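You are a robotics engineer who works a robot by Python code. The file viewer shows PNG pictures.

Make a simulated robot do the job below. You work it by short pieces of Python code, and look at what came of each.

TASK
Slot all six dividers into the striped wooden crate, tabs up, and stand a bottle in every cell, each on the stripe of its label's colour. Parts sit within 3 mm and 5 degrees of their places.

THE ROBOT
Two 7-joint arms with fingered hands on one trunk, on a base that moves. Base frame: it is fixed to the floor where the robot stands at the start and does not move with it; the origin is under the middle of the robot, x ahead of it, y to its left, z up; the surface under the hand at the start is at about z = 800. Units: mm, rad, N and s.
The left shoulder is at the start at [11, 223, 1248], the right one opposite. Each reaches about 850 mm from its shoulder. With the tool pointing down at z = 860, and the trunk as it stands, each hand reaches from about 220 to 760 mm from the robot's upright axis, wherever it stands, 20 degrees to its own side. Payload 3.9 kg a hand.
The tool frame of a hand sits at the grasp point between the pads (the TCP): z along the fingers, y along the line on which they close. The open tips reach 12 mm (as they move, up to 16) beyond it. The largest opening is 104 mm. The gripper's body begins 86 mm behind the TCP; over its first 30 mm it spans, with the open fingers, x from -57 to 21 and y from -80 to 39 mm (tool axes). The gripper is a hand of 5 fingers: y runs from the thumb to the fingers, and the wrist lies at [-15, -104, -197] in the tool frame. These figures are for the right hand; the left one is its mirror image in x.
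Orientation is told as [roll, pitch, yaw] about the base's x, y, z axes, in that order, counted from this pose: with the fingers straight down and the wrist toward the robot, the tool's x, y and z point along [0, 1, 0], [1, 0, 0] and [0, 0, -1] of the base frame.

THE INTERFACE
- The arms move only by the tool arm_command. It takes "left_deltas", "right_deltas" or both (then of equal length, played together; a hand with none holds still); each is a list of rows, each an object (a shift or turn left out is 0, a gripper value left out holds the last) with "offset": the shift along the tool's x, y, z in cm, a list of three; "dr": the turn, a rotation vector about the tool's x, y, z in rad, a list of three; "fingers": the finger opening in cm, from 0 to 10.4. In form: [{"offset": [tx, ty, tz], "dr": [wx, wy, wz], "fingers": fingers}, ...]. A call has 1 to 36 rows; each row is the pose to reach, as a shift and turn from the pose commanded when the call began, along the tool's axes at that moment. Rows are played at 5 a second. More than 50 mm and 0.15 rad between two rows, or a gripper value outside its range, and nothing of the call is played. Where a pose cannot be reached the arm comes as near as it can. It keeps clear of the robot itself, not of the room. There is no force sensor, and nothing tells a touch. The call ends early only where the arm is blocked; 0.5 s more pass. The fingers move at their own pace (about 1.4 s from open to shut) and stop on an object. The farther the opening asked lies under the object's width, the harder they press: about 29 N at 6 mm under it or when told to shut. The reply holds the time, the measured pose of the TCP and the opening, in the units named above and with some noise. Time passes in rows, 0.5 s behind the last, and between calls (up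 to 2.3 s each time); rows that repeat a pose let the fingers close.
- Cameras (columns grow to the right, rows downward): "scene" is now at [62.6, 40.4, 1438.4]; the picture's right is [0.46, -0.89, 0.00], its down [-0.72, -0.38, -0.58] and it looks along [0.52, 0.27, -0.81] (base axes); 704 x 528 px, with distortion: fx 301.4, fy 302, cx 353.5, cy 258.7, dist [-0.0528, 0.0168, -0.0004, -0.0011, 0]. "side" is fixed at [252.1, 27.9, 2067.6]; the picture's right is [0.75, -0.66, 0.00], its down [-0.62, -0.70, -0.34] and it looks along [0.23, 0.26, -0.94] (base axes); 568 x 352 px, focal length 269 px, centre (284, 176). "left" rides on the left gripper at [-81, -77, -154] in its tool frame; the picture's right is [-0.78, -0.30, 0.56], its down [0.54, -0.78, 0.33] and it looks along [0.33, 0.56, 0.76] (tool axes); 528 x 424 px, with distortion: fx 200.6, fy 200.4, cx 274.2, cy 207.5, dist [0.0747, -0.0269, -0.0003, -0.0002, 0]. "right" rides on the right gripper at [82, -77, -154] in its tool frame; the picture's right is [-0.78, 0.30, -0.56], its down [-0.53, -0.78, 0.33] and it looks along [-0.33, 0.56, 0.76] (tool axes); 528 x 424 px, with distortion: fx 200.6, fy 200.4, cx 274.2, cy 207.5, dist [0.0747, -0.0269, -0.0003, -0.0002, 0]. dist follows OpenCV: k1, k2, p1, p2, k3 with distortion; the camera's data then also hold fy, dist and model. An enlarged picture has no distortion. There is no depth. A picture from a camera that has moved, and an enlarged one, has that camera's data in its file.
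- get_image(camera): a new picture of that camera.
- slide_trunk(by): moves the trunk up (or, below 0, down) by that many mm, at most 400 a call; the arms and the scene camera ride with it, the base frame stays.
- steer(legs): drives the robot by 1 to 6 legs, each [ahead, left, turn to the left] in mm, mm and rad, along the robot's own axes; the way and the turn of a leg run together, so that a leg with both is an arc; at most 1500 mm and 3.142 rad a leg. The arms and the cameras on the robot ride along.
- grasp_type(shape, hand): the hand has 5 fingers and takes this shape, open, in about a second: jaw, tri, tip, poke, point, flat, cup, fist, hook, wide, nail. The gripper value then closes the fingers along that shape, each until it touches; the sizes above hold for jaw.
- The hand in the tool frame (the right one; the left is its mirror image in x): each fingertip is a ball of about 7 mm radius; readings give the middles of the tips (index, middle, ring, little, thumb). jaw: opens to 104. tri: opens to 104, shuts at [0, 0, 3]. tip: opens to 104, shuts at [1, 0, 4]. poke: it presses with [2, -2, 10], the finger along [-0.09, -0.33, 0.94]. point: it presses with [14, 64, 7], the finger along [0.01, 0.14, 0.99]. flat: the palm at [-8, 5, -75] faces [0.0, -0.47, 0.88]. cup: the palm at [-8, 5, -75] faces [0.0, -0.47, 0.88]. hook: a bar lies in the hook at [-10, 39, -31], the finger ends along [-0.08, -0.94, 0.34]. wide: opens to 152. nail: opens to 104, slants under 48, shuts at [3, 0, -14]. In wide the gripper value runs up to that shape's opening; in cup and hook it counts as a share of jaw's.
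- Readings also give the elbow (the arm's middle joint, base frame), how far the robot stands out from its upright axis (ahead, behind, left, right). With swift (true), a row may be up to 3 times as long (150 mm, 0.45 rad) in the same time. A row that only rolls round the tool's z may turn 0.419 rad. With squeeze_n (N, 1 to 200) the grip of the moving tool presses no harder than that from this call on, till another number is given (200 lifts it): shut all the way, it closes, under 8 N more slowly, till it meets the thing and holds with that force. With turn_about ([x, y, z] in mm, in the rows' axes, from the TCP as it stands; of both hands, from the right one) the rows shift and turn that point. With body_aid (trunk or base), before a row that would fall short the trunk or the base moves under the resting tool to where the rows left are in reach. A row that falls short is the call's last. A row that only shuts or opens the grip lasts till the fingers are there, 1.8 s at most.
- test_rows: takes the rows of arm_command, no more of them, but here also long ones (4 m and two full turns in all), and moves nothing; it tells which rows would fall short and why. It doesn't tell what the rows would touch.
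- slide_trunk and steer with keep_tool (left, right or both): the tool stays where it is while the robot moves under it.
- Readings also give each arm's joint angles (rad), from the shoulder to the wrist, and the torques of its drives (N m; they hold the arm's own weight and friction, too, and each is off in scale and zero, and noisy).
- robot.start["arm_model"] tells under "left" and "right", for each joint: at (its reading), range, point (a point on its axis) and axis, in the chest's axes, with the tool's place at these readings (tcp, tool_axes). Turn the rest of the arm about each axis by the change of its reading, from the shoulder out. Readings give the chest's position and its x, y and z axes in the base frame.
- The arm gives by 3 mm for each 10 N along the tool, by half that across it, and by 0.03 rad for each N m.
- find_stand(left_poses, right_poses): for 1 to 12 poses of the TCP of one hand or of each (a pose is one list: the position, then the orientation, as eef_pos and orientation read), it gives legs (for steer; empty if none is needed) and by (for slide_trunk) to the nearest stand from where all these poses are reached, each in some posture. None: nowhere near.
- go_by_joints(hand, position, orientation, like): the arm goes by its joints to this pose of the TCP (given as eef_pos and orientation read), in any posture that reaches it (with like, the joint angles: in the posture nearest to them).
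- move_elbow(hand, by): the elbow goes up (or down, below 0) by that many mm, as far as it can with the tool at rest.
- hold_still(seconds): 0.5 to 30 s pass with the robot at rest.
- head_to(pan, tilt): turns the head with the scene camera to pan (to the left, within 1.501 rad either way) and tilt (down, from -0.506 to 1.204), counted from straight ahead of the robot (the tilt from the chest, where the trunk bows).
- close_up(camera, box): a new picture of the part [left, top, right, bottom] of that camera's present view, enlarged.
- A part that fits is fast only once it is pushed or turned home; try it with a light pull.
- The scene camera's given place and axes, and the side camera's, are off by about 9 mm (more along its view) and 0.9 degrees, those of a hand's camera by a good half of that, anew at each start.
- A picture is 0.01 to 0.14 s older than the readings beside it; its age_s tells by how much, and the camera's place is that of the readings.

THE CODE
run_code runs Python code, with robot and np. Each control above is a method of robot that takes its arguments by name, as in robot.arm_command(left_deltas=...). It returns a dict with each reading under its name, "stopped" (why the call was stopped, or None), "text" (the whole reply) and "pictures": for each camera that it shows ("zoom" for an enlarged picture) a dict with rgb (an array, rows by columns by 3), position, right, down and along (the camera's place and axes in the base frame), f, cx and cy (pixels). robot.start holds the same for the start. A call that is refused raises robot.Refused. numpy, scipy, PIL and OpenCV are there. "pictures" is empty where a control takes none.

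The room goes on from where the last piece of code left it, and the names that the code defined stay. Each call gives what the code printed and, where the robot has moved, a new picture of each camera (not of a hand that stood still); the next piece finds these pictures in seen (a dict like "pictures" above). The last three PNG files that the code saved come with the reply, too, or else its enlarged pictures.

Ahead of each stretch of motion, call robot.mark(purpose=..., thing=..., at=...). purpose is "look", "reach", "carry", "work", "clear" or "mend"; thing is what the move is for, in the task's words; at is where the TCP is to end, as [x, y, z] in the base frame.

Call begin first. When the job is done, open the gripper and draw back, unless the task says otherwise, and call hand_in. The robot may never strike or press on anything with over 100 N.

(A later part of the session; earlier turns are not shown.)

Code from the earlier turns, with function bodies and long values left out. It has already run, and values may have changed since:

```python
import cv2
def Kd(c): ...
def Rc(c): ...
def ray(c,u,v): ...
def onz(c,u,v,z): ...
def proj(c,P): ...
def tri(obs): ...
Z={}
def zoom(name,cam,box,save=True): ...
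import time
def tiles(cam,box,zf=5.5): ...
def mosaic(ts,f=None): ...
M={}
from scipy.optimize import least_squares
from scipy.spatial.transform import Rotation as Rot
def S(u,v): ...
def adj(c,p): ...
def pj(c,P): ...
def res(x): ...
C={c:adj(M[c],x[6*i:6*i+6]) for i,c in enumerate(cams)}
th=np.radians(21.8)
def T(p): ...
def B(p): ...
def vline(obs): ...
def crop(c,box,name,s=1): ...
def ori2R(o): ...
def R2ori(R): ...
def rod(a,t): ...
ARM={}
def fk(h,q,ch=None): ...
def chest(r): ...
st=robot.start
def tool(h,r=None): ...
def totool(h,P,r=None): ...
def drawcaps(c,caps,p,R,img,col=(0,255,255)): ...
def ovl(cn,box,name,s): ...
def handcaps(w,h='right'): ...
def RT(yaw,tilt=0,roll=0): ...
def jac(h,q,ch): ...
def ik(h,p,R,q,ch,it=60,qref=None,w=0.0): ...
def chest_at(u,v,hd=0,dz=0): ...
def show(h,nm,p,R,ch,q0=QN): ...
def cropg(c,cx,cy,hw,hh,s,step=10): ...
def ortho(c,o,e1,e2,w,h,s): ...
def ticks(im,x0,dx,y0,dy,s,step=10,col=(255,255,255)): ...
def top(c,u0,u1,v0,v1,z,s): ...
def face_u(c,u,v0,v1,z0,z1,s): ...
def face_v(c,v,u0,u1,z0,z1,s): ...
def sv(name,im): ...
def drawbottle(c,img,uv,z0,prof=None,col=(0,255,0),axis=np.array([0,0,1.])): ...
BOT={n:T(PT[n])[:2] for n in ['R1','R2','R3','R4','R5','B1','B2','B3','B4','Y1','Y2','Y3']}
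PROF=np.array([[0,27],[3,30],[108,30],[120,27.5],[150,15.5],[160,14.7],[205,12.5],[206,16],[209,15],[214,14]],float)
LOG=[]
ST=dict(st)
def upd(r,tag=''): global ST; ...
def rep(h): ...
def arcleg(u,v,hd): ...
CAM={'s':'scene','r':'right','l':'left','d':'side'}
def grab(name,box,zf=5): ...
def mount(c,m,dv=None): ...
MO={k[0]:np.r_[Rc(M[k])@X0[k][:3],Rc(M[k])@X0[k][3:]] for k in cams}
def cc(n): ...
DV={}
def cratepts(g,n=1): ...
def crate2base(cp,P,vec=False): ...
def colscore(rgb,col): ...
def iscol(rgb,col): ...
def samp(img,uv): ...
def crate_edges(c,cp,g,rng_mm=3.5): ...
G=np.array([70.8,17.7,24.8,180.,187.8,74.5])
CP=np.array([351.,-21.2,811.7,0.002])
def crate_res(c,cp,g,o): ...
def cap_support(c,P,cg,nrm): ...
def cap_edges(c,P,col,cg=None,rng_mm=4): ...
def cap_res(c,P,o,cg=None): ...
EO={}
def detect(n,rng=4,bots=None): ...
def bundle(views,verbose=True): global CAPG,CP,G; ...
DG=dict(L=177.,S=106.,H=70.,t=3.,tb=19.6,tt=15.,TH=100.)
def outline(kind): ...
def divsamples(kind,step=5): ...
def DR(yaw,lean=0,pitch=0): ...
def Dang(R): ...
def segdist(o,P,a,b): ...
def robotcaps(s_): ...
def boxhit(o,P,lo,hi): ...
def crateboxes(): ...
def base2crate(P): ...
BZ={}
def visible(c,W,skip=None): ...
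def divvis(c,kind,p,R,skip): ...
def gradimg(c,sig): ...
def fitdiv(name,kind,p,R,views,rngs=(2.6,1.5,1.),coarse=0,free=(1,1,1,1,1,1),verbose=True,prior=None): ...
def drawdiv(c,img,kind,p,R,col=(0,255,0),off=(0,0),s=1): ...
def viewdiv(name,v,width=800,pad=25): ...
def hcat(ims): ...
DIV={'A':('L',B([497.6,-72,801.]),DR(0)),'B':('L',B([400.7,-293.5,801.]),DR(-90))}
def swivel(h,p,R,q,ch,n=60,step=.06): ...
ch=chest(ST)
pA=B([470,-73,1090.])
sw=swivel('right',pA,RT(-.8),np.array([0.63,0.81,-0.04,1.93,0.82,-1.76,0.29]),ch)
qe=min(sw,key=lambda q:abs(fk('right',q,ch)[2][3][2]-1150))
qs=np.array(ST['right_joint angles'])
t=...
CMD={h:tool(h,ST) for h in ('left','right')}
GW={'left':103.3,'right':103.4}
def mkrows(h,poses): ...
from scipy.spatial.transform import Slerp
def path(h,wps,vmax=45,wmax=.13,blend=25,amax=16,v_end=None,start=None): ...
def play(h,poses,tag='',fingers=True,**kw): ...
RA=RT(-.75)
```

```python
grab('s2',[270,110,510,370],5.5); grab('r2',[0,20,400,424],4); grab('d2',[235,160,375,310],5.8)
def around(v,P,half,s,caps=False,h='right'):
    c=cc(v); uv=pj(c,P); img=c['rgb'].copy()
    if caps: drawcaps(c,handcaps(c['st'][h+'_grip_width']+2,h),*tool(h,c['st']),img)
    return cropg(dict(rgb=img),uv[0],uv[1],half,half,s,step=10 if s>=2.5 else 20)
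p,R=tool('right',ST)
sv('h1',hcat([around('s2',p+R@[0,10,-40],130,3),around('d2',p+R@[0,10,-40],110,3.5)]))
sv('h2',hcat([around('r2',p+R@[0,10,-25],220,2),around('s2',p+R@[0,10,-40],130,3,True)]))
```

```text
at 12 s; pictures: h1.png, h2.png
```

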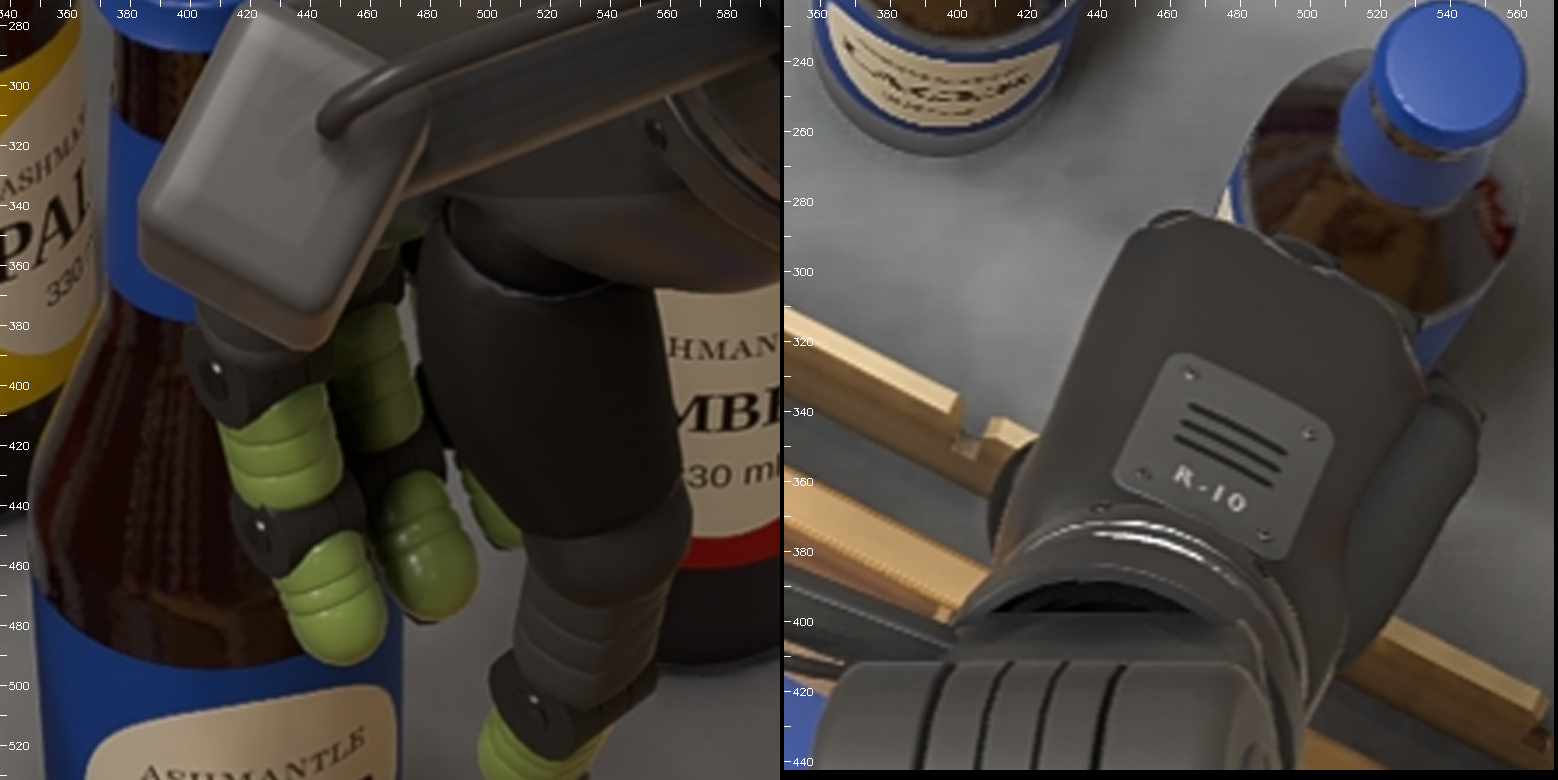

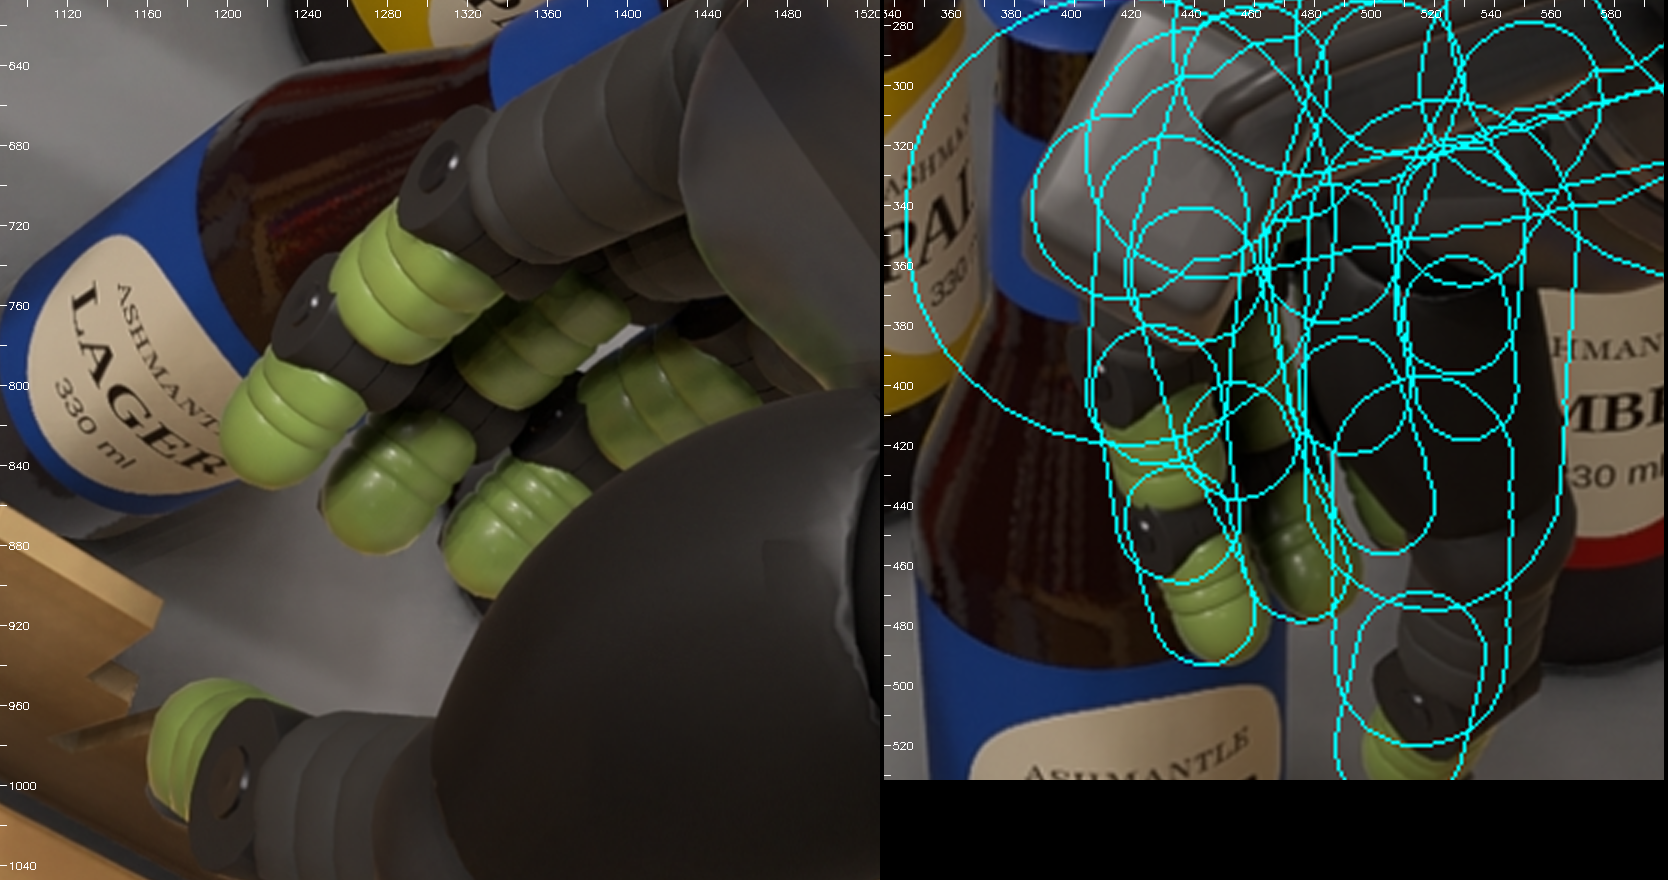

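```python
def tipfit(v,h,i,guess=None):
    c=cc(v); s_=c.get('st',st); p,R=tool(h,s_); P=p+R@np.array(s_[h+'_fingertips'][i]); k_=c['f']/((P-c['position'])@c['along'])
    uv0=pj(c,P); ctr=np.array(guess,float) if guess is not None else uv0.copy(); ax=uv0-pj(c,P-R@np.array([0,2,10.])); ax/=np.linalg.norm(ax)
    # outline of a 7 mm ball in this view
    e=(P-c['position']);e/=np.linalg.norm(e); e1=np.cross(e,[0,0,1.]);e1/=np.linalg.norm(e1);e2=np.cross(e,e1); an=np.linspace(0,2*np.pi,48,endpoint=False)
    D=pj(c,P+7*(np.cos(an)[:,None]*e1+np.sin(an)[:,None]*e2))-uv0; D=D[(D@ax)/np.linalg.norm(D,axis=1)>-.15]
    for rg in (.45,.25):
        s=np.linspace(1-rg,1+rg,61); pts=[]
        for d in D:
            pr=samp(c['rgb'],ctr+s[:,None]*d).astype(float); sc=pr[:,1]-.5*pr[:,0]-.5*pr[:,2]; dd=sc[:-6]-sc[6:]; j=dd.argmax()+3
            if dd.max()>7 and sc[min(60,j+8)]<.5*sc[max(0,j-8)] and 3<j<57: pts.append((*(ctr+s[j]*d),*d))
        pts=np.array(pts)
        if len(pts)<10: return None
        n=pts[:,2:]/np.linalg.norm(pts[:,2:],axis=1)[:,None]
        so=least_squares(lambda x:np.r_[((pts[:,:2]-x[:2]-x[2]*pts[:,2:])*n).sum(1),(x[2]-1)*20],[*ctr,1],loss='cauchy',f_scale=.7); ctr=so.x[:2]
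    print(v,h,i,'n',len(pts),'r %.2f'%(7*so.x[2]),'off mm',(ctr-uv0)/k_,'at',ctr); return (v,P,ctr)
TIPOBS=[t for t in [tipfit('s2','right',0,(449,477)),tipfit('s2','right',1,(480,463)),tipfit('r2','right',0,(1224,824)),tipfit('r2','right',1,(1275,858)),
  tipfit('l0','left',0),tipfit('l0','left',1),tipfit('s0','right',1),tipfit('s1','right',1),tipfit('s1','right',2),tipfit('s0','left',0)] if t is not None]
VIEWS=['s0','r0','l0','d0','s1','r1','l1','d1','s2','r2']
for n in ('s2','r2'): detect(n,5)
bundle(VIEWS,False)
for n in VIEWS: detect(n,2.5)
bundle(VIEWS)
for v,P,uv in TIPOBS: c=cc(v); print(v,(uv-pj(c,P))/c['f']*np.linalg.norm(P-c['position']))
print({k:v.round(1).tolist() for k,v in BOT.items()})
```

```text
s2 right 0 n 15 r 6.97 off mm [ 3.  -0.1] at [449.9 476.3]
r2 right 0 n 25 r 6.89 off mm [0.7 1.7] at [1223.8  823.4]
r2 right 1 n 15 r 6.81 off mm [0.1 1.5] at [1275.3  857.7]
l0 left 0 n 17 r 7.12 off mm [-0.6 -0.1] at [292.9 802.2]
s1 right 1 n 24 r 6.76 off mm [-0.  -0.2] at [599.6 454.7]
s1 right 2 n 24 r 6.52 off mm [0.9 0.6] at [666.7 413.4]
s [ 2.9  0.1 -1. ] [-0.17, -0.1, 0.06]
r [-5.1  5.6 -2.2] [-0.24, -0.37, 0.07]
l [-0.5 -0.5 -0. ] [0.31, 0.47, 0.04]
d [  1.8 -10.5  -4.7] [-0.02, -0.44, -0.04]
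s0 219 0.07 264 0.15 [0.4, -0.23, 0.38] [0.01, 0.02, -0.0]
r0 197 0.09 166 0.15 [-0.19, -0.62, -0.24] [0.04, -0.08, 0.02]
l0 26 0.08 118 0.36 [0.09, -0.24, -0.04] [0.06, 0.04, 0.02]
d0 115 0.11 353 0.13 [0.0, -0.0, -0.0] [0.0, 0.0, -0.0]
s1 192 0.08 256 0.16 [-0.22, 0.1, -0.19] [-0.01, -0.01, 0.0]
r1 174 0.20 165 0.18 [-0.05, 0.46, 0.46] [0.01, 0.02, 0.01]
l1 0  48 0.45 [-0.1, 0.23, 0.04] [-0.04, -0.01, -0.02]
d1 194 0.14 355 0.13 [-0.0, 0.0, -0.0] [-0.0, -0.0, 0.0]
s2 192 0.07 113 0.15 [-0.16, 0.13, -0.2] [-0.01, -0.01, 0.0]
r2 105 0.08 84 0.23 [0.1, 0.31, -0.28] [-0.06, 0.04, -0.03]
CP [348.8 -19.6 810.6] -0.032 G [71.02, 17.98, 24.99, 180.61, 188.6, 73.94] cap [1014.5   13.6   15.5    6.3]
s2 [ 1.7 -0.2]
r2 [0.5 1.6]
r2 [-0.   1.4]
l0 [-1.3  0.4]
s1 [-1.  -0.1]
s1 [0.3 0.9]
{'R1': [273.9, 287.2], 'R2': [703.1, -4.1], 'R3': [616.3, -228.7], 'R4': [818.3, 85.9], 'R5': [825.0, 298.0], 'B1': [371.5, 317.0], 'B2': [592.4, 13.8], 'B3': [577.1, -94.5], 'B4': [784.9, -262.4], 'Y1': [474.6, 251.7], 'Y2': [733.6, -134.2], 'Y3': [801.2, 428.0], 'Y4': [830.1, 611.7], 'Y5': [829.9, 763.2], 'B5': [667.4, 436.1]}
at 12 s; pictures: none, as the robot has not moved
```

```python
for nm,a,b in [('iPIP',(409,398),(1307,690)),('iDIP',(424,451),(1243,765)),('tIP',(514,509),(1203,990))]:
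    P,e=tri([(cc('s2'),*a),(cc('r2'),*b)]); print(nm,totool('right',P,ST),e)
print([(b.round(),r) for a,b,r in handcaps(25)[:6]],[(b.round(),r) for a,b,r in handcaps(25)[12:15]])
for k in DIV: fitdiv(k,*DIV[k],['s0','r0','s1','r1','d1','s2','r2'])
C['w1']=mount(Z['w1'],MO['r'],DV['r0']);C['w2']=mount(Z['w2'],MO['d']);C['s1']=cc('s1')
sc=seen['scene'] if 'scene' in seen else None
C['sx']=mount(sc,MO['s'])
print(vline([('w1',387,1),('w1',150,263),('w2',566,23),('w2',300,251),('sx',355.7,30),('sx',355.2,80)]))
ZT=800.4
WALL=dict(corner=np.array([881.,-346.]),ang=np.radians(-.8))
def sdbox(P,lo,hi):
    q=np.maximum(np.array(lo)-P,P-np.array(hi)); return np.linalg.norm(np.maximum(q,0),axis=1)+np.minimum(q.max(1),0)
_pf=np.vstack([[0,0],PROF,[214,0]]); _pp=np.vstack([a+(b-a)*np.linspace(0,1,max(2,int(np.linalg.norm(b-a))))[:,None] for a,b in zip(_pf[:-1],_pf[1:])])
from scipy.spatial import cKDTree
_kd=cKDTree(_pp)
def sdbottle(Pt,b,z0):
    r=np.hypot(Pt[:,0]-b[0],Pt[:,1]-b[1]); hh=Pt[:,2]-z0; d=_kd.query(np.c_[hh,r])[0]
    ins=(hh>0)&(hh<214)&(r<np.interp(hh,PROF[:,0],PROF[:,1])); return np.where(ins,-d,d)
EXTRA={'rack':([525,125,800],[780,355,828]),'wire':([540,545,800],[765,850,840]),'wire2':([550,610,800],[755,850,930]),'board':([215,415,800],[530,1100,818])}
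def envdist(P,rad,skip=()):
    "least clearance of spheres (base frame) to each thing"
    Pt=T(P); D={}
    for k,b in BOT.items():
        if k not in skip and np.hypot(Pt[:,0]-b[0],Pt[:,1]-b[1]).min()<170: D[k]=sdbottle(Pt,b,BZ.get(k,ZT))-rad
    if 'crate' not in skip: Pc=base2crate(P); D['crate']=np.min([sdbox(Pc,lo,hi) for lo,hi in crateboxes()],0)-rad
    for k,(kind,p,R) in DIV.items():
        if k not in skip: Pl=(P-p)@R; D[k]=np.minimum(sdbox(Pl,[-DG[kind],-3,0],[DG[kind],3,70]),sdbox(Pl,[-17.5,-3,70],[17.5,3,100]))-rad
    a=WALL['ang']; q=Pt[:,:2]-WALL['corner']
    D['wallR']=(-np.sin(a)*q[:,0]+np.cos(a)*q[:,1])-rad; D['wallB']=-(np.cos(a)*q[:,0]+np.sin(a)*q[:,1])-rad
    if 'table' not in skip: D['table']=sdbox(Pt,[198,-335,770],[880,2000,ZT])-rad
    for k,(lo,hi) in EXTRA.items():
        if k not in skip: D[k]=sdbox(Pt,lo,hi)-rad
    return {k:(float(v.min()),int(v.argmin())) for k,v in D.items()}
def spheres(caps,step=5):
    P=[];r=[];ix=[]
    for i,(a,b,rr) in enumerate(caps):
        n=max(2,int(np.linalg.norm(b-a)/max(step,rr/3))+1); P.append(a+(b-a)*np.linspace(0,1,n)[:,None]); r+=[rr]*n; ix+=[i]*n
    return np.vstack(P),np.array(r,float),np.array(ix)
PN=['i1','i2','i3','m1','m2','m3','r1','r2','r3','l1','l2','l3','t1','t2','t3','p1','p2','p3','p4','ring','wrist','cam','stalk']
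def handclear(h,p,R,w,skip=(),n=3):
    P,r,ix=spheres(handcaps(w,h)); D=envdist(p+P@R.T,r,skip)
    return sorted([(round(v[0],1),k,PN[ix[v[1]]]) for k,v in D.items()])[:n]
tA=T(DIV['A'][1]+DIV['A'][2]@[0,0,100])
for tilt in (0,6,12):
  for roll in (0,-15):
    for dv in (2,7):
        print(tilt,roll,dv,[handclear('right',B(tA+[du,dv,-9]),RT(-.7,tilt,roll),w,('A',),2) for du,w in ((-4,24),(-4,6))])
```

```text
iPIP [ 19.3  27.6 -40.1] [0.3, 0.3]
iDIP [10.9 28.7 -6.3] [0.4, 0.4]
tIP [  5.3 -28.6 -12.8] [0.4, 0.4]
[(array([  8.,  28., -32.]), 10), (array([  7.,  25., -11.]), 9), (array([ 6., 20.,  4.]), 7.5), (array([-10.,  45., -34.]), 10), (array([-11.,  35., -11.]), 9), (array([-11.,  20.,   4.]), 7.5)] [(array([  2., -28., -52.]), 17), (array([  1., -26., -18.]), 12), (array([  0., -20.,   2.]), 9)]
A tab top [499.  -71.3 900.4] ang [-0.59, -0.5, 0.04] bottom ends [501.7 105.6 800.3] [ 498.  -248.4  800.6] n [179, 246, 181, 59, 231, 181, 221] med 0.28
B tab top [ 402.3 -294.3  899.9] ang [-90.67, -0.48, -0.03] bottom ends [ 579.4 -297.2  800.1] [ 225.4 -293.1  799.8] n [288, 227, 254, 170, 227, 246, 85] med 0.26
S1 tab top [551.8 244.2 905.2] ang [-0.67, -0.35, -0.1] bottom ends [553.6 350.4 805.4] [551.1 138.4 805. ] n [148, 91, 112, 118, 168, 17, 92] med 0.23
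S2 tab top [591.8 243.8 905.1] ang [-0.66, -0.38, -0.05] bottom ends [593.7 349.9 805.2] [591.3 137.9 805. ] n [106, 85, 78, 124, 165, 0, 77] med 0.23
S3 tab top [631.9 243.2 905.1] ang [-0.68, -0.19, -0.02] bottom ends [633.5 349.3 805.1] [631.  137.3 805. ] n [125, 97, 95, 118, 159, 0, 67] med 0.22
S4 tab top [671.9 242.9 905.2] ang [-0.68, -0.26, -0.02] bottom ends [673.6 348.9 805.2] [671.1 137.  805.2] n [133, 107, 98, 115, 167, 0, 61] med 0.20
(array([ 861.3, -335.5,    0. ]), array([-0.2, -2.1,  1.7, -0.7,  1.1,  0.2]))
0 0 2 [[(-1.0, 'crate', 't3'), (3.9, 'B3', 'm1')], [(7.1, 'B3', 'm1'), (7.3, 'crate', 't3')]]
0 0 7 [[(-1.0, 'crate', 't3'), (5.8, 'B3', 'm1')], [(7.3, 'crate', 't3'), (9.0, 'B3', 'm1')]]
0 -15 2 [[(-0.9, 'crate', 't3'), (8.1, 'B3', 'm1')], [(7.4, 'crate', 't3'), (10.7, 'B3', 'm1')]]
0 -15 7 [[(-0.9, 'crate', 't3'), (10.8, 'B3', 'm1')], [(7.3, 'crate', 't3'), (13.3, 'B3', 'm1')]]
6 0 2 [[(-1.5, 'crate', 't3'), (8.8, 'B3', 'm1')], [(6.8, 'crate', 't3'), (11.3, 'B3', 'm1')]]
6 0 7 [[(-1.5, 'crate', 't3'), (10.6, 'B3', 'm1')], [(6.8, 'crate', 't3'), (13.0, 'B3', 'm1')]]
6 -15 2 [[(-1.5, 'crate', 't3'), (12.7, 'B3', 'm2')], [(6.8, 'crate', 't3'), (14.9, 'B3', 'm1')]]
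6 -15 7 [[(-1.5, 'crate', 't3'), (14.7, 'B3', 'm2')], [(6.8, 'crate', 't3'), (17.2, 'B3', 'm1')]]
12 0 2 [[(-1.7, 'crate', 't3'), (13.5, 'B3', 'm2')], [(6.1, 'crate', 't3'), (16.0, 'B3', 'm1')]]
12 0 7 [[(-1.7, 'crate', 't3'), (15.0, 'B3', 'm2')], [(6.1, 'crate', 't3'), (17.6, 'B3', 'm1')]]
12 -15 2 [[(-1.7, 'crate', 't3'), (15.3, 'B3', 'm2')], [(6.1, 'crate', 't3'), (19.6, 'B3', 'm1')]]
12 -15 7 [[(-1.7, 'crate', 't3'), (17.0, 'B3', 'm2')], [(6.1, 'crate', 't3'), (21.7, 'B3', 'm1')]]
at 12 s; pictures: none, as the robot has not moved
```

```python
zoom('w5','scene',[295,0,420,95],False); zoom('w6','right',[425,75,528,158],False); zoom('w7','side',[400,100,500,165],False); zoom('w8','scene',[385,310,500,396],False)
def darkline(c,P0,rng=40):
    out=[]
    for z in np.linspace(830,1700,60):
        P=B([*P0,z]); 
        if (P-c['position'])@c['along']<50: continue
        uv=pj(c,P); t=pj(c,P+[0,0,5])-uv; t/=np.linalg.norm(t); n=np.array([-t[1],t[0]]); s=np.arange(-rng,rng+.1,.5)
        U=uv+s[:,None,None]*n+np.linspace(-6,6,7)[None,:,None]*t; H_,W_=c['rgb'].shape[:2]
        if U.min()<2 or U[...,0].max()>W_-3 or U[...,1].max()>H_-3: continue
        pr=samp(c['rgb'],U).astype(float); 
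        if (pr.mean(1)[:,2]>pr.mean(1)[:,0]).any(): continue
        pr=pr.mean((1,2)); out.append(uv+s[pr.argmin()]*n)
    return np.array(out)
ob=[]
for nm,m in (('w5','s'),('w6','r'),('w7','d'),('w1','r')):
    C[nm]=mount(Z[nm],MO[m]); o=darkline(C[nm],(875,-342)); print(nm,len(o)); ob+=[(nm,*u) for u in o[np.linspace(0,len(o)-1,5).astype(int)]]
print(vline(ob))
sv('h1',hcat([Z['w5']['rgb'],Z['w8']['rgb']]))
sv('h2',hcat([top(cc('d1'),150,920,-370,-250,ZT,1.2),top(cc('s1'),150,920,-370,-250,ZT,1.2),top(cc('r0'),150,920,-370,-250,ZT,1.2),top(cc('d1'),800,920,-370,450,ZT,1.2)]))
```

```text
w5 16
w6 9
w7 23
w1 25
(array([ 871.7, -339.8,    0. ]), array([  0.8,   1. ,   1. ,   1.2,   1.1,  -0.2,  -0.2,  -0.2,  -0. ,  -0. ,   2.1,   2. ,   2.2,   2.1,   2.2, -22.8,   2.1,   1.9,   2.2,   1.9]))
at 12 s; pictures: h1.png, h2.png
```

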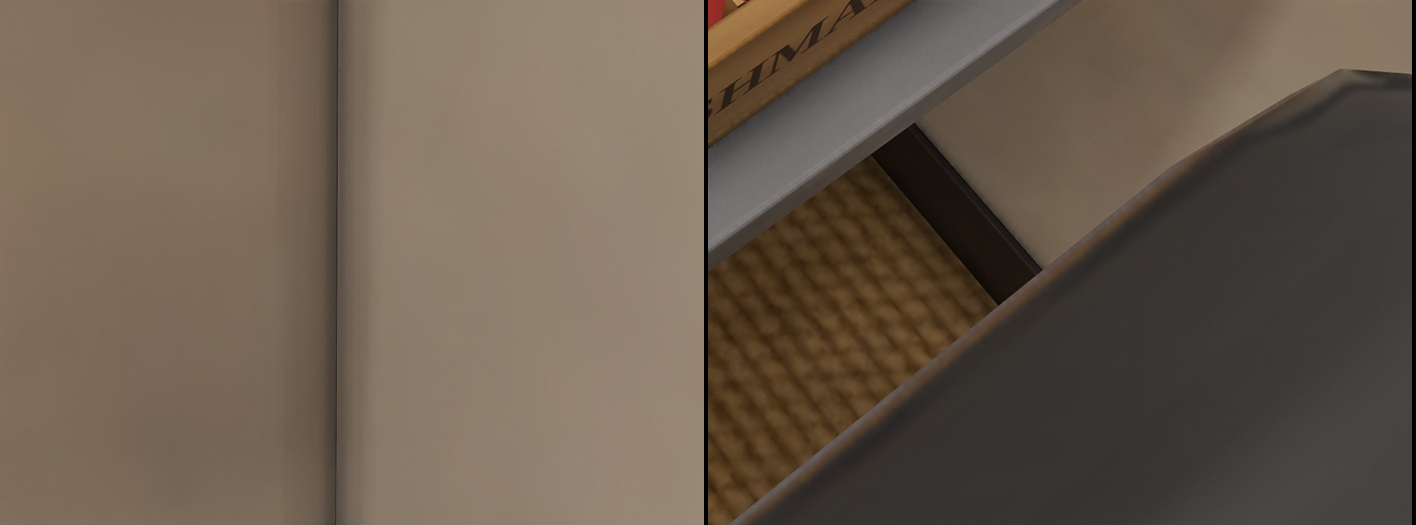

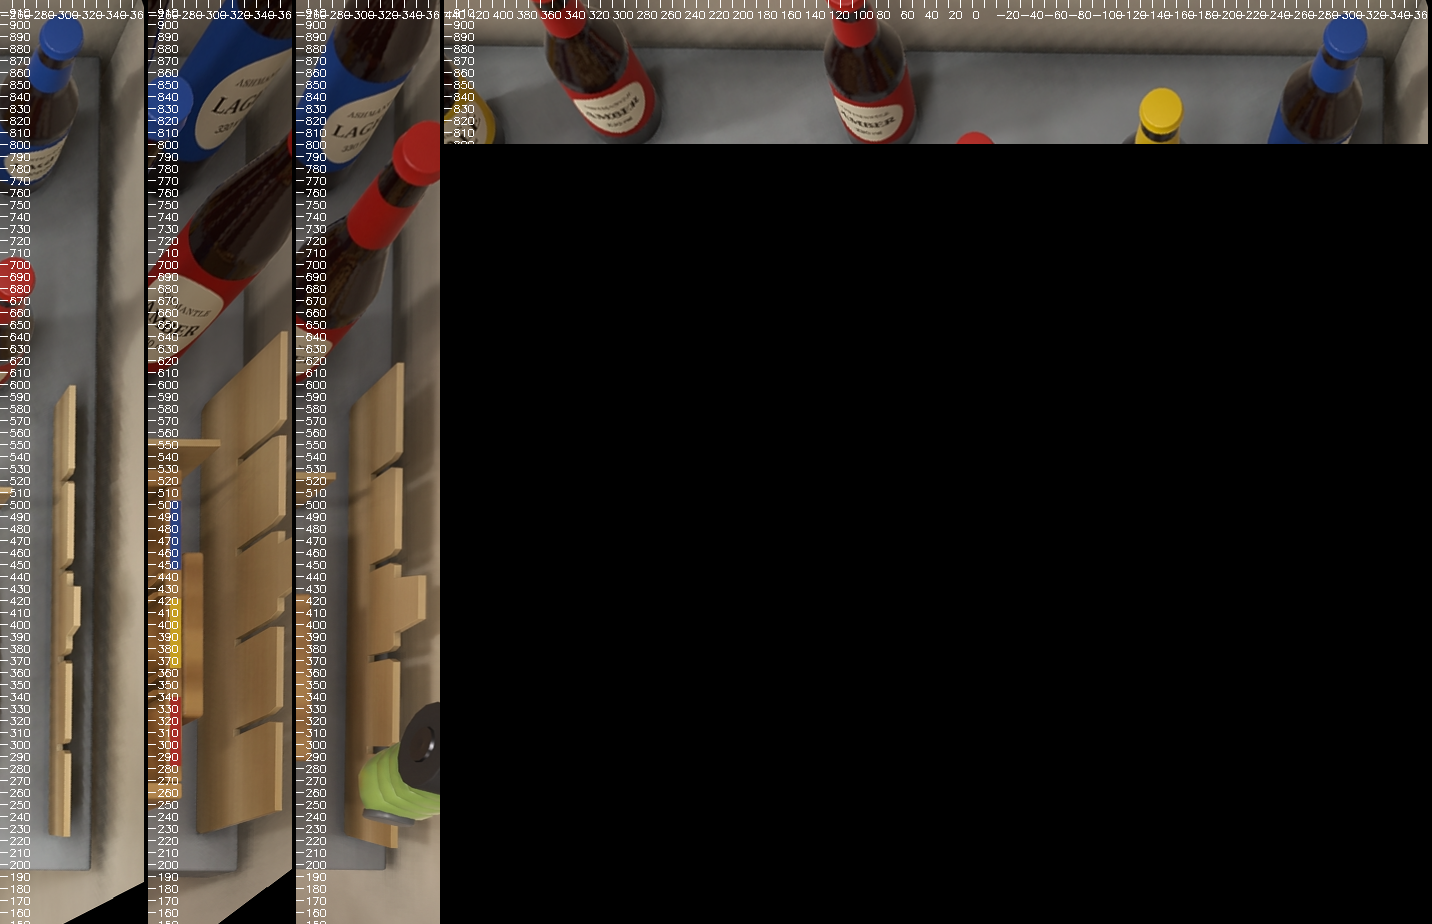

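```python
print(vline([o for i,o in enumerate(ob) if i!=15]))
C['w8']=mount(Z['w8'],MO['s'],DV['s2']); C['w3']=mount(Z['w3'],MO['s'],DV['s0'])
for z in (70,80,90): print(z,[T(onz(C[n],*uv,z))[:2] for n,uv in (('w8',(206,123)),('w8',(335,270)),('w3',(249,43)),('w3',(271,428)))])
print([T(onz(C[n],*uv,0))[:2] for n,uv in (('w8',(164,157)),('w8',(291,303)),('w3',(221,42)),('w3',(237,405)))])
```

```text
(array([ 878.2, -345.3,    0. ]), array([ 0.1,  0.4,  0.3,  0.5,  0.5, -0.7, -0.7, -0.7, -0.5, -0.5, -0.3, -0.4, -0.2, -0.3, -0.2,  0.7,  0.5,  0.8,  0.6]))
70 [array([ 344.1, -349.3]), array([ 197.7, -348. ]), array([ 326.4, -345.7]), array([  -6. , -340.9])]
80 [array([ 342. , -344.9]), array([ 196.7, -343.7]), array([ 324.6, -343. ]), array([  -5.4, -338.3])]
90 [array([ 340. , -340.6]), array([ 195.7, -339.4]), array([ 322.7, -340.4]), array([  -4.8, -335.7])]
[array([ 357., -330.]), array([ 206.4, -330.4]), array([ 337.2, -331.2]), array([   4.5, -326.5])]
at 12 s; pictures: none, as the robot has not moved
```

```python
WALL=dict(corner=np.array([878.2,-345.3]),ang=np.radians(-.68))
def cam2tool(c,ref):
    "tool pose from a hand camera's reported pose"
    Rr=Rc(c).T@ref[1].T; return np.array(c['position'])-Rr@ref[0],Rr
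REF={}
for h,vs in (('right',['r0','r1']),('left',['l0','l1'])):
    o=[];Rm=[]
    for v in vs:
        p,R=tool(h,M[v].get('st',st)); o.append(R.T@(M[v]['position']-p)); Rm.append(R.T@Rc(M[v]).T)
    print(h,o); REF[h]=(np.mean(o,0),Rot.from_matrix(np.array(Rm)).mean().as_matrix())
def settled(h):
    c=robot.close_up(camera=h,box=[0,0,100,80])['pictures']['zoom']; return cam2tool(c,REF[h])
for c in (M['r2'],Z['w6'],seen['right']):
    p,R=cam2tool(c,REF['right']); print(T(p),np.degrees(Rot.from_matrix(R@CMD['right'][1].T).as_rotvec()).round(2).tolist())
print(T(fk('right',ST['right_joint angles'],chest(ST))[0]), ST['chest position'],ST['chest axes'])
for tag,s_ in LOG: print(tag,s_['chest position'],s_['robot x, y, heading'],s_['trunk travel left (down, up)'])
def checkpath(h,ps,skip=(),held=None,q0=None,verbose=True,w0=0.0):
    "clearance of hand, arm and held thing along poses; arm posture by least motion"
    q=np.array(ST[h+'_joint angles'] if q0 is None else q0); ch=chest(ST); best={}; worst=0; qs=[]
    prev=None; pp=[]
    for p,R,w in ps:
        if prev is not None:
            n=int(np.linalg.norm(p-prev[0])/12)
            for t in np.arange(1,n+1)/(n+1): pp.append((prev[0]+(p-prev[0])*t,Slerp([0,1],Rot.from_matrix([prev[1],R]))(t).as_matrix(),prev[2]+(w-prev[2])*t))
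        pp.append((p,R,w)); prev=(p,R,w)
    for j,(p,R,w) in enumerate(pp):
        q,e=ik(h,p,R,q,ch,25); worst=max(worst,e); qs.append(q); Pj=fk(h,q,ch)[2]
        P,r,ix=spheres(handcaps(w,h)); P=p+P@R.T; nm=[PN[i] for i in ix]
        P2,r2,_=spheres([(Pj[1],Pj[3],55),(Pj[3],Pj[5],46)]); P=np.vstack([P,P2]); r=np.r_[r,r2]; nm+=['arm']*len(P2)
        for k,v in envdist(P,r,skip).items():
            if v[0]<best.get(k,(1e9,))[0]: best[k]=(round(v[0],1),nm[v[1]],T(p).round().tolist())
        if held is not None:
            for k,v in envdist(p+held[0]@R.T,held[1],tuple(skip)+held[2]).items():
                k='held-'+k
                if v[0]<best.get(k,(1e9,))[0]: best[k]=(round(v[0],1),'',T(p).round().tolist())
    qs=np.array(qs); rg=ARM[h]['rg']; mg=np.minimum(qs-rg[:,0],rg[:,1]-qs).min(0)
    if verbose: print(len(ps),'rows; ik err %.1f'%worst,'limit margins',mg.round(2).tolist(),'end elbow',T(Pj[3]).round(),[(k,*v) for k,v in sorted(best.items(),key=lambda kv:kv[1][0])[:4]])
    return q,best,worst
def test(h,ps):
    idx=list(range(len(ps))) if len(ps)<=36 else list(np.linspace(0,len(ps)-1,36).round().astype(int))
    r=robot.test_rows(**{h+'_deltas':mkrows(h,[ps[i] for i in idx])}); print('test:',r['text'].split('\n')[0][:400])
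RA=RT(-.62,0,-12); gA=tA+[-1.2,4,-9]
ps=path('right',[(gA+[0,0,28],RA,21),(gA,RA,21,12)],vmax=24,blend=12); checkpath('right',ps,('A',)); test('right',ps)
```

```text
right [array([  81.6,  -76.5, -154.2]), array([  82.7,  -75.8, -154.9])]
left [array([ -81.3,  -77.8, -154.1]), array([ -80.9,  -77.2, -154.1])]
[483.9 -71.  959.9] [0.03, 0.1, 0.26]
[483.9 -71.  959.9] [0.03, 0.1, 0.26]
[483.9 -71.  959.9] [0.03, 0.1, 0.26]
[483.9 -75.4 960.5] [-132.9, 262.9, 1247.8] [[0.9289, 0.3703, -0.004], [-0.3703, 0.9289, -0.0003], [0.0035, 0.0018, 1.0]]
steer [-134.1, 265.1, 1247.1] [-106.4, 272.9, 0.381] [-362.0, 30.0]
head [-134.0, 265.3, 1247.1] [-106.3, 272.8, 0.381] [-362.0, 30.0]
gbj [-132.8, 262.9, 1247.8] [-106.3, 272.8, 0.381] [-362.0, 30.0]
down [-132.9, 262.9, 1247.8] [-106.3, 272.8, 0.381] [-362.0, 30.0]
5 rows; ik err 0.0 limit margins [1.64, 1.31, 1.95, 0.64, 2.14, 0.73, 2.45] end elbow [ 127. -183. 1068.] [('crate', 2.9, 't3', [498.0, -67.0, 891.0]), ('B3', 6.4, 'm1', [498.0, -67.0, 891.0]), ('B2', 56.3, 'i1', [498.0, -67.0, 891.0]), ('wallR', 76.7, 'arm', [487.0, -70.0, 946.0])]
test: every row is in reach
at 12 s; pictures: scene, side
```

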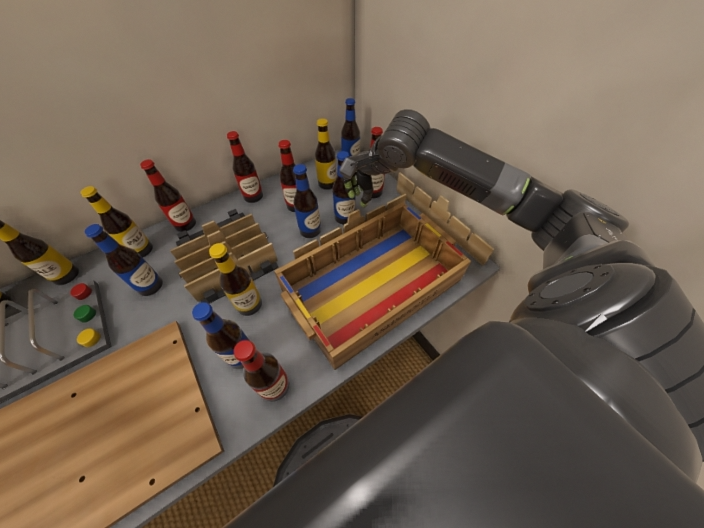

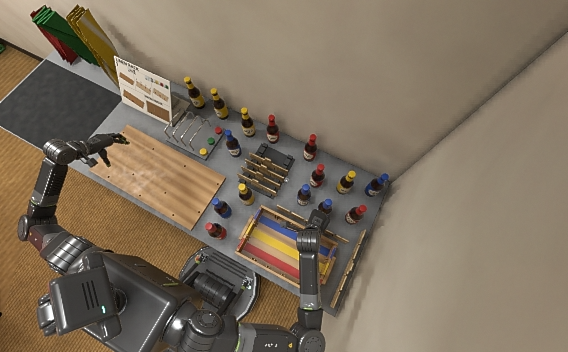

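```python
def resync(h,rot=True):
    p,R=tool(h,ST); CMD[h]=(p,R if rot else CMD[h][1])
resync('right')
ps=path('right',[(gA+[0,0,26],RA,21)],vmax=24); play('right',ps,'pre')
resync('right')
ps=path('right',[(gA,RA,None)],vmax=12); play('right',ps,'at',fingers=False); print(ST['right_fingertips'])
zoom('z1','right',[225,175,345,295],False); zoom('z2','scene',[320,165,400,235],False)
sv('h1',hcat([Z['z1']['rgb'],Z['z2']['rgb']]))
```

```text
["right joints allow a turn about the tool's z of: [1.222, -3.316]"]
pre 3 rows; off [-1.4  1.3  1.9] [-0.09, 0.06, -0.38]
right T [496.4 -66.1 919.3] yaw/x/y -0.99 -12.09 0.06 w 22.0 elb [ 133. -187. 1077.] q [0.52, 0.93, -0.59, 1.83, 0.53, -1.29, 0.55] t 13.2
["right joints allow a turn about the tool's z of: [3.316, -3.316]"]
at 3 rows; off [-1.  -1.  -1.3] [-0.03, 0.0, 0.31]
right T [496.7 -68.4 890.1] yaw/x/y -0.31 -12.03 0.00 w 22.1 elb [ 123. -179. 1069.] q [0.48, 0.92, -0.61, 1.79, 0.5, -1.21, 0.55] t 14.1
[[5.8, 16.7, 3.6], [-10.5, 17.1, 3.5], [-27.3, 17.9, -0.4], [-42.9, 20.5, -12.2], [0.1, -18.0, 3.1]]
at 14 s; pictures: scene, right, side, h1.png
```

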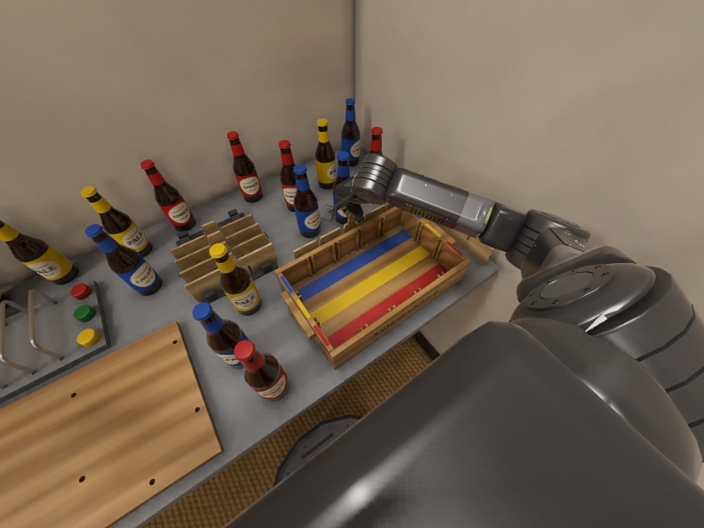

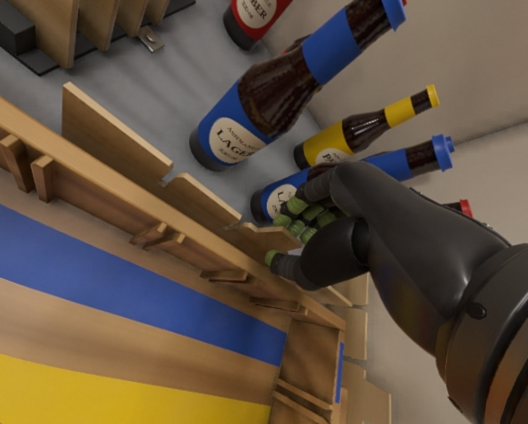

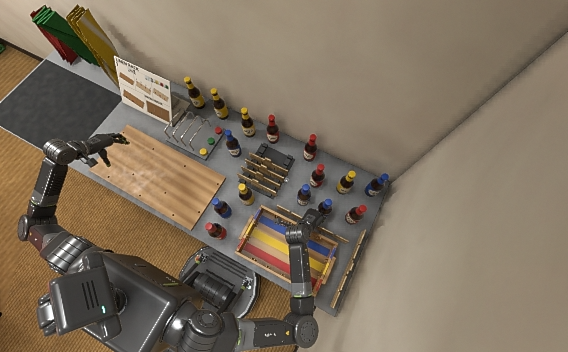

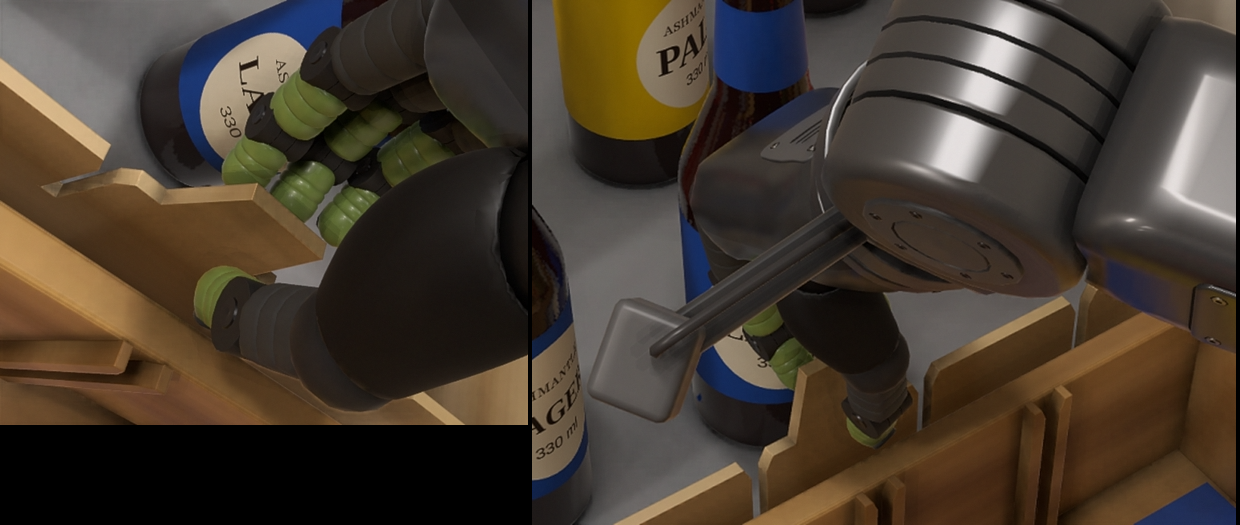

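```python
resync('right')
g=T(CMD['right'][0]); g[0]=tA[0]
ps=[(B(g),RA,0.),(B(g),RA,0.),(B(g),RA,0.)]
play('right',ps,'close'); print(ST['right_fingertips'])
HELD={}
def attach(h,name):
    kind,p,R=DIV[name]; pt,Rt=tool(h,ST); HELD[h]=(name,Rt.T@(p-pt),Rt.T@R)
def heldpose(h,pose=None):
    n,pl,Rl=HELD[h]; pt,Rt=pose or tool(h,ST); return pt+Rt@pl,Rt@Rl
def toolfor(h,p,R):
    n,pl,Rl=HELD[h]; Rt=R@Rl.T; return T(p-Rt@pl),Rt
def divspheres(h):
    n,pl,Rl=HELD[h]; L=DG[DIV[n][0]]; X,Zz=np.meshgrid(np.linspace(-L+3,L-3,40),[3,20,45,67]); P=np.c_[X.ravel(),0*X.ravel(),Zz.ravel()]
    return pl+P@Rl.T,np.full(len(P),3.),('table',)
def slotpose(a,b,yaw,dz): return crate2base(CP,[a,b,dz]),DR(yaw+np.degrees(CP[3]))
attach('right','A')
w=ST['right_grip_width']
if 1.5<w<8:
    robot.mark(purpose='carry',thing='first long divider',at=B([384,-16,902.]).round().tolist())
    pt,Rt=toolfor('right',*slotpose(35.5,0,0,84))
    ps=path('right',[(g+[0,0,104],RA,0),(np.r_[pt[:2],g[2]+104],Rt,0),(pt,Rt,0)],vmax=30,blend=[14,8]); q,best,e=checkpath('right',ps,('A',),divspheres('right'))
    if min(v[0] for v in best.values())>3: play('right',ps,'carryA',fingers=False); print(ST['right_fingertips'])
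```

```text
["right joints allow a turn about the tool's z of: [3.316, -3.142]"]
close 3 rows; off [-0.6 -0.7  1.4] [-0.03, 0.0, 0.31]
right T [498.4 -69.  891.5] yaw/x/y -0.31 -12.03 0.00 w 0.5 elb [ 127. -183. 1071.] q [0.48, 0.91, -0.61, 1.78, 0.5, -1.21, 0.54] t 15.4
[[6.0, 7.1, 3.8], [-10.7, 6.6, 4.2], [-27.9, 3.0, 0.0], [-42.7, 5.6, -12.2], [0.1, -9.1, 2.4]]
at 15 s; pictures: scene, right, side
```

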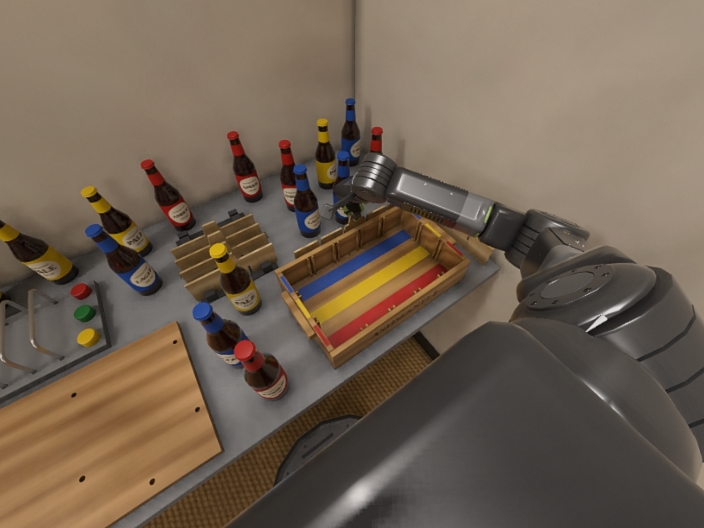

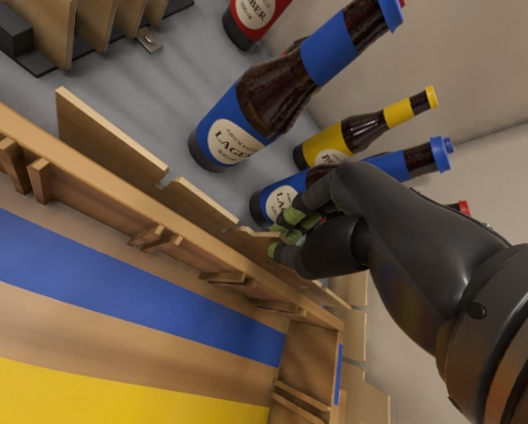

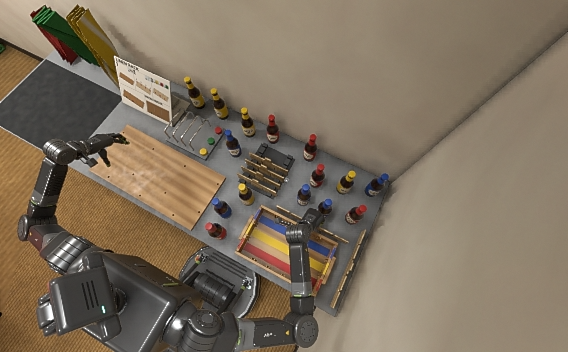

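```python
NV=[2]
def autobox(cam,pts,pad=10):
    c=mount(seen[cam] if cam in seen else LAST[cam],MO[{'scene':'s','side':'d','left':'l','right':'r'}[cam]]); pts=np.array(pts)
    q=(pts-c['position'])@Rc(c).T; ok=(q[:,2]>20)&(np.hypot(q[:,0],q[:,1])<1.75*q[:,2]); H_,W_=c['rgb'].shape[:2]
    uv=proj(c,pts[ok]); uv=uv[(uv[:,0]>0)&(uv[:,0]<W_)&(uv[:,1]>0)&(uv[:,1]<H_)]
    return [max(0,uv[:,0].min()-pad),max(0,uv[:,1].min()-pad),min(W_,uv[:,0].max()+pad),min(H_,uv[:,1].max()+pad)]
LAST={}
def fresh():
    for k,v in seen.items(): LAST[k]=v
def cratecloud():
    return crate2base(CP,[[a,b,z] for a in np.linspace(-120,120,9) for b in np.linspace(-190,190,13) for z in (0,74)])
def divcloud(kind,p,R): return p+divsamples(kind,10)[:,:3]@R.T
def look(pts,cams='sdr',zf=None):
    NV[0]+=1; out=[]; zf=zf or {'s':5,'d':5.8,'r':3.2,'l':3.2}
    for m in cams:
        LAST[CAM[m]]=robot.get_image(camera=CAM[m])['pictures'][CAM[m]]
        c=mount(LAST[CAM[m]],MO[m]); pts=np.array(pts); q=(pts-c['position'])@Rc(c).T; ok=(q[:,2]>20)&(np.hypot(q[:,0],q[:,1])<1.75*q[:,2]); H_,W_=c['rgb'].shape[:2]
        if ok.sum()==0: continue
        uv=proj(c,pts[ok]); uv=uv[(uv[:,0]>0)&(uv[:,0]<W_)&(uv[:,1]>0)&(uv[:,1]<H_)]
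        if len(uv)==0: continue
        box=[max(0,uv[:,0].min()-8),max(0,uv[:,1].min()-8),min(W_,uv[:,0].max()+8),min(H_,uv[:,1].max()+8)]
        n='%s%d'%(m,NV[0]); grab(n,box,zf[m]); out.append(n)
    return out
def register(v,verbose=True):
    "small correction of one view so that the crate's marks fit"
    DV[v]=np.zeros(6)
    for rg in (4,2):
        o=crate_edges(cc(v),CP,G,rg)
        if len(o)<25: print(v,'few marks',len(o)); return
        sp=np.r_[[.7]*3,[.0015]*3]*(.3 if v[0]=='d' else 1)
        def res(x):
            r=crate_res(mount(M[v],MO[v[0]],x),CP,G,o)/.5; return np.r_[np.sign(r)*np.sqrt(np.log1p(r*r)),x/sp]
        DV[v]=least_squares(res,DV[v],x_scale=sp).x
    EO[v]=o
    if verbose: print(v,len(o),'med %.2f'%np.median(np.abs(crate_res(cc(v),CP,G,o))),DV[v][:3].round(2).tolist(),np.degrees(DV[v][3:]).round(2).tolist())
t=time.time()
vs=look(np.vstack([cratecloud(),divcloud(*DIV['A'])]))
for v in vs: register(v)
fitdiv('A',*DIV['A'],vs,coarse=[3,4,2,5,2,4]); print(time.time()-t)
sv('h1',hcat([viewdiv('A',vs[0],700),viewdiv('A',vs[2],800)]))
```

```text
s3 187 med 0.10 [-0.23, 0.08, -0.23] [-0.01, -0.01, 0.01]
d3 164 med 0.12 [-0.0, -0.0, 0.01] [0.0, -0.0, -0.0]
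r3 66 med 0.07 [-0.23, -0.1, -0.24] [-0.02, -0.03, 0.04]
A tab top [494.5 -71.1 900.6] ang [-0.6, -2.95, 0.23] bottom ends [501.5 105.5 800. ] [ 497.7 -248.5  801.4] n [112, 166, 131] med 0.32
21.37932300567627
at 15 s; pictures: h1.png
```

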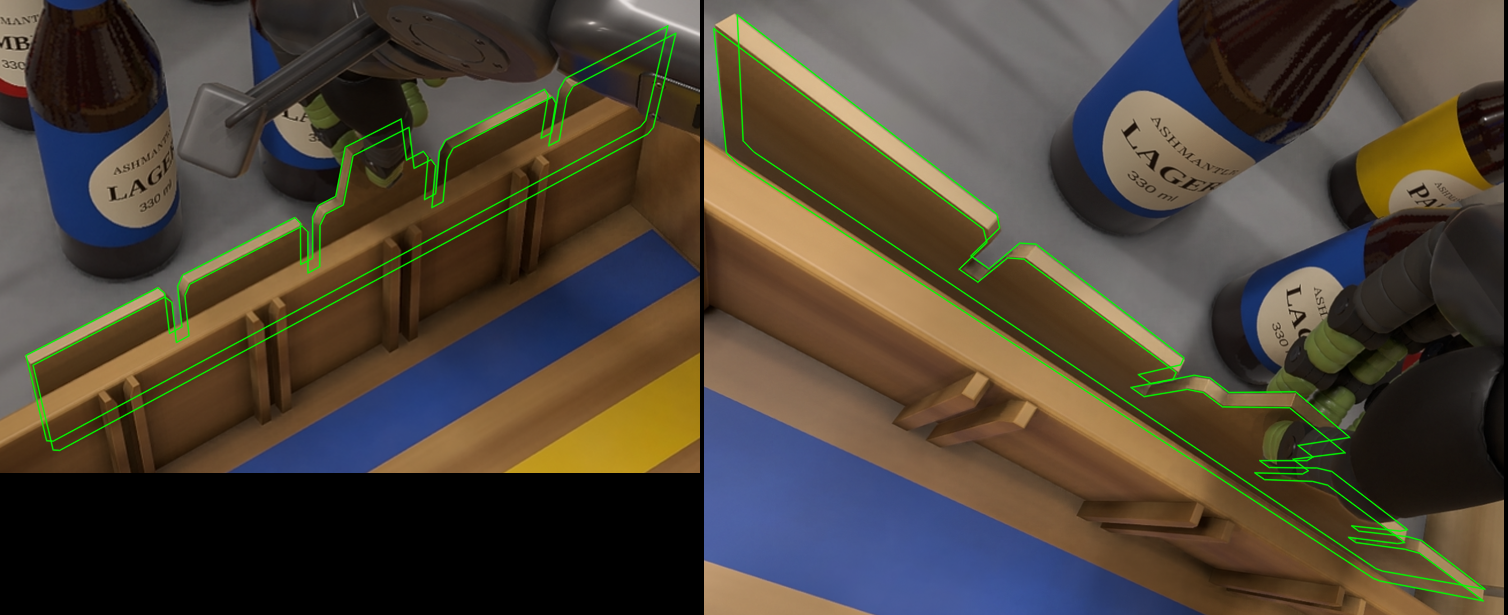

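```python
attach('right','A'); print(HELD['right'][1],(HELD['right'][1]+HELD['right'][2]@[0,0,88]))
robot.mark(purpose='carry',thing='first long divider',at=B([384,-16,902.]).round().tolist())
g=T(CMD['right'][0]); pt,Rt=toolfor('right',*slotpose(35.5,0,0,84))
ps=path('right',[(g+[0,0,106],RA,0),(np.r_[pt[:2],g[2]+106],Rt,0),(pt,Rt,0)],vmax=30,blend=[14,8]); q,best,e=checkpath('right',ps,('A',),divspheres('right'))
if min(v[0] for v in best.values())>3: play('right',ps,'carryA',fingers=False); print(ST['right_fingertips'])
```

```text
[16.5  1.2 89.3] [-1.5 -3.3  3.3]
10 rows; ik err 0.0 limit margins [1.62, 1.31, 1.96, 0.2, 2.19, 0.38, 2.25] end elbow [ 104. -215. 1107.] [('held-crate', 10.8, '', [388.0, -17.0, 985.0]), ('B3', 12.2, 'm1', [499.0, -68.0, 904.0]), ('crate', 19.3, 't3', [499.0, -68.0, 904.0]), ('held-rack', 28.1, '', [499.0, -68.0, 904.0])]
["right joints allow a turn about the tool's z of: [0.524, -4.014]"]
carryA 10 rows; off [-0.3 -1.2 -0.4] [0.1, -0.26, -0.13]
right T [387.4 -18.7 984.9] yaw/x/y 0.70 -11.68 2.75 w 0.8 elb [  99. -213. 1110.] q [0.44, 1.08, -0.5, 2.31, 0.65, -1.59, 0.75] t 17.9
[[5.4, 9.8, 4.2], [-12.5, 8.4, 3.9], [-27.9, 3.0, 0.0], [-42.7, 5.6, -12.2], [0.1, -4.9, 1.8]]
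at 18 s; pictures: scene, right, side
```

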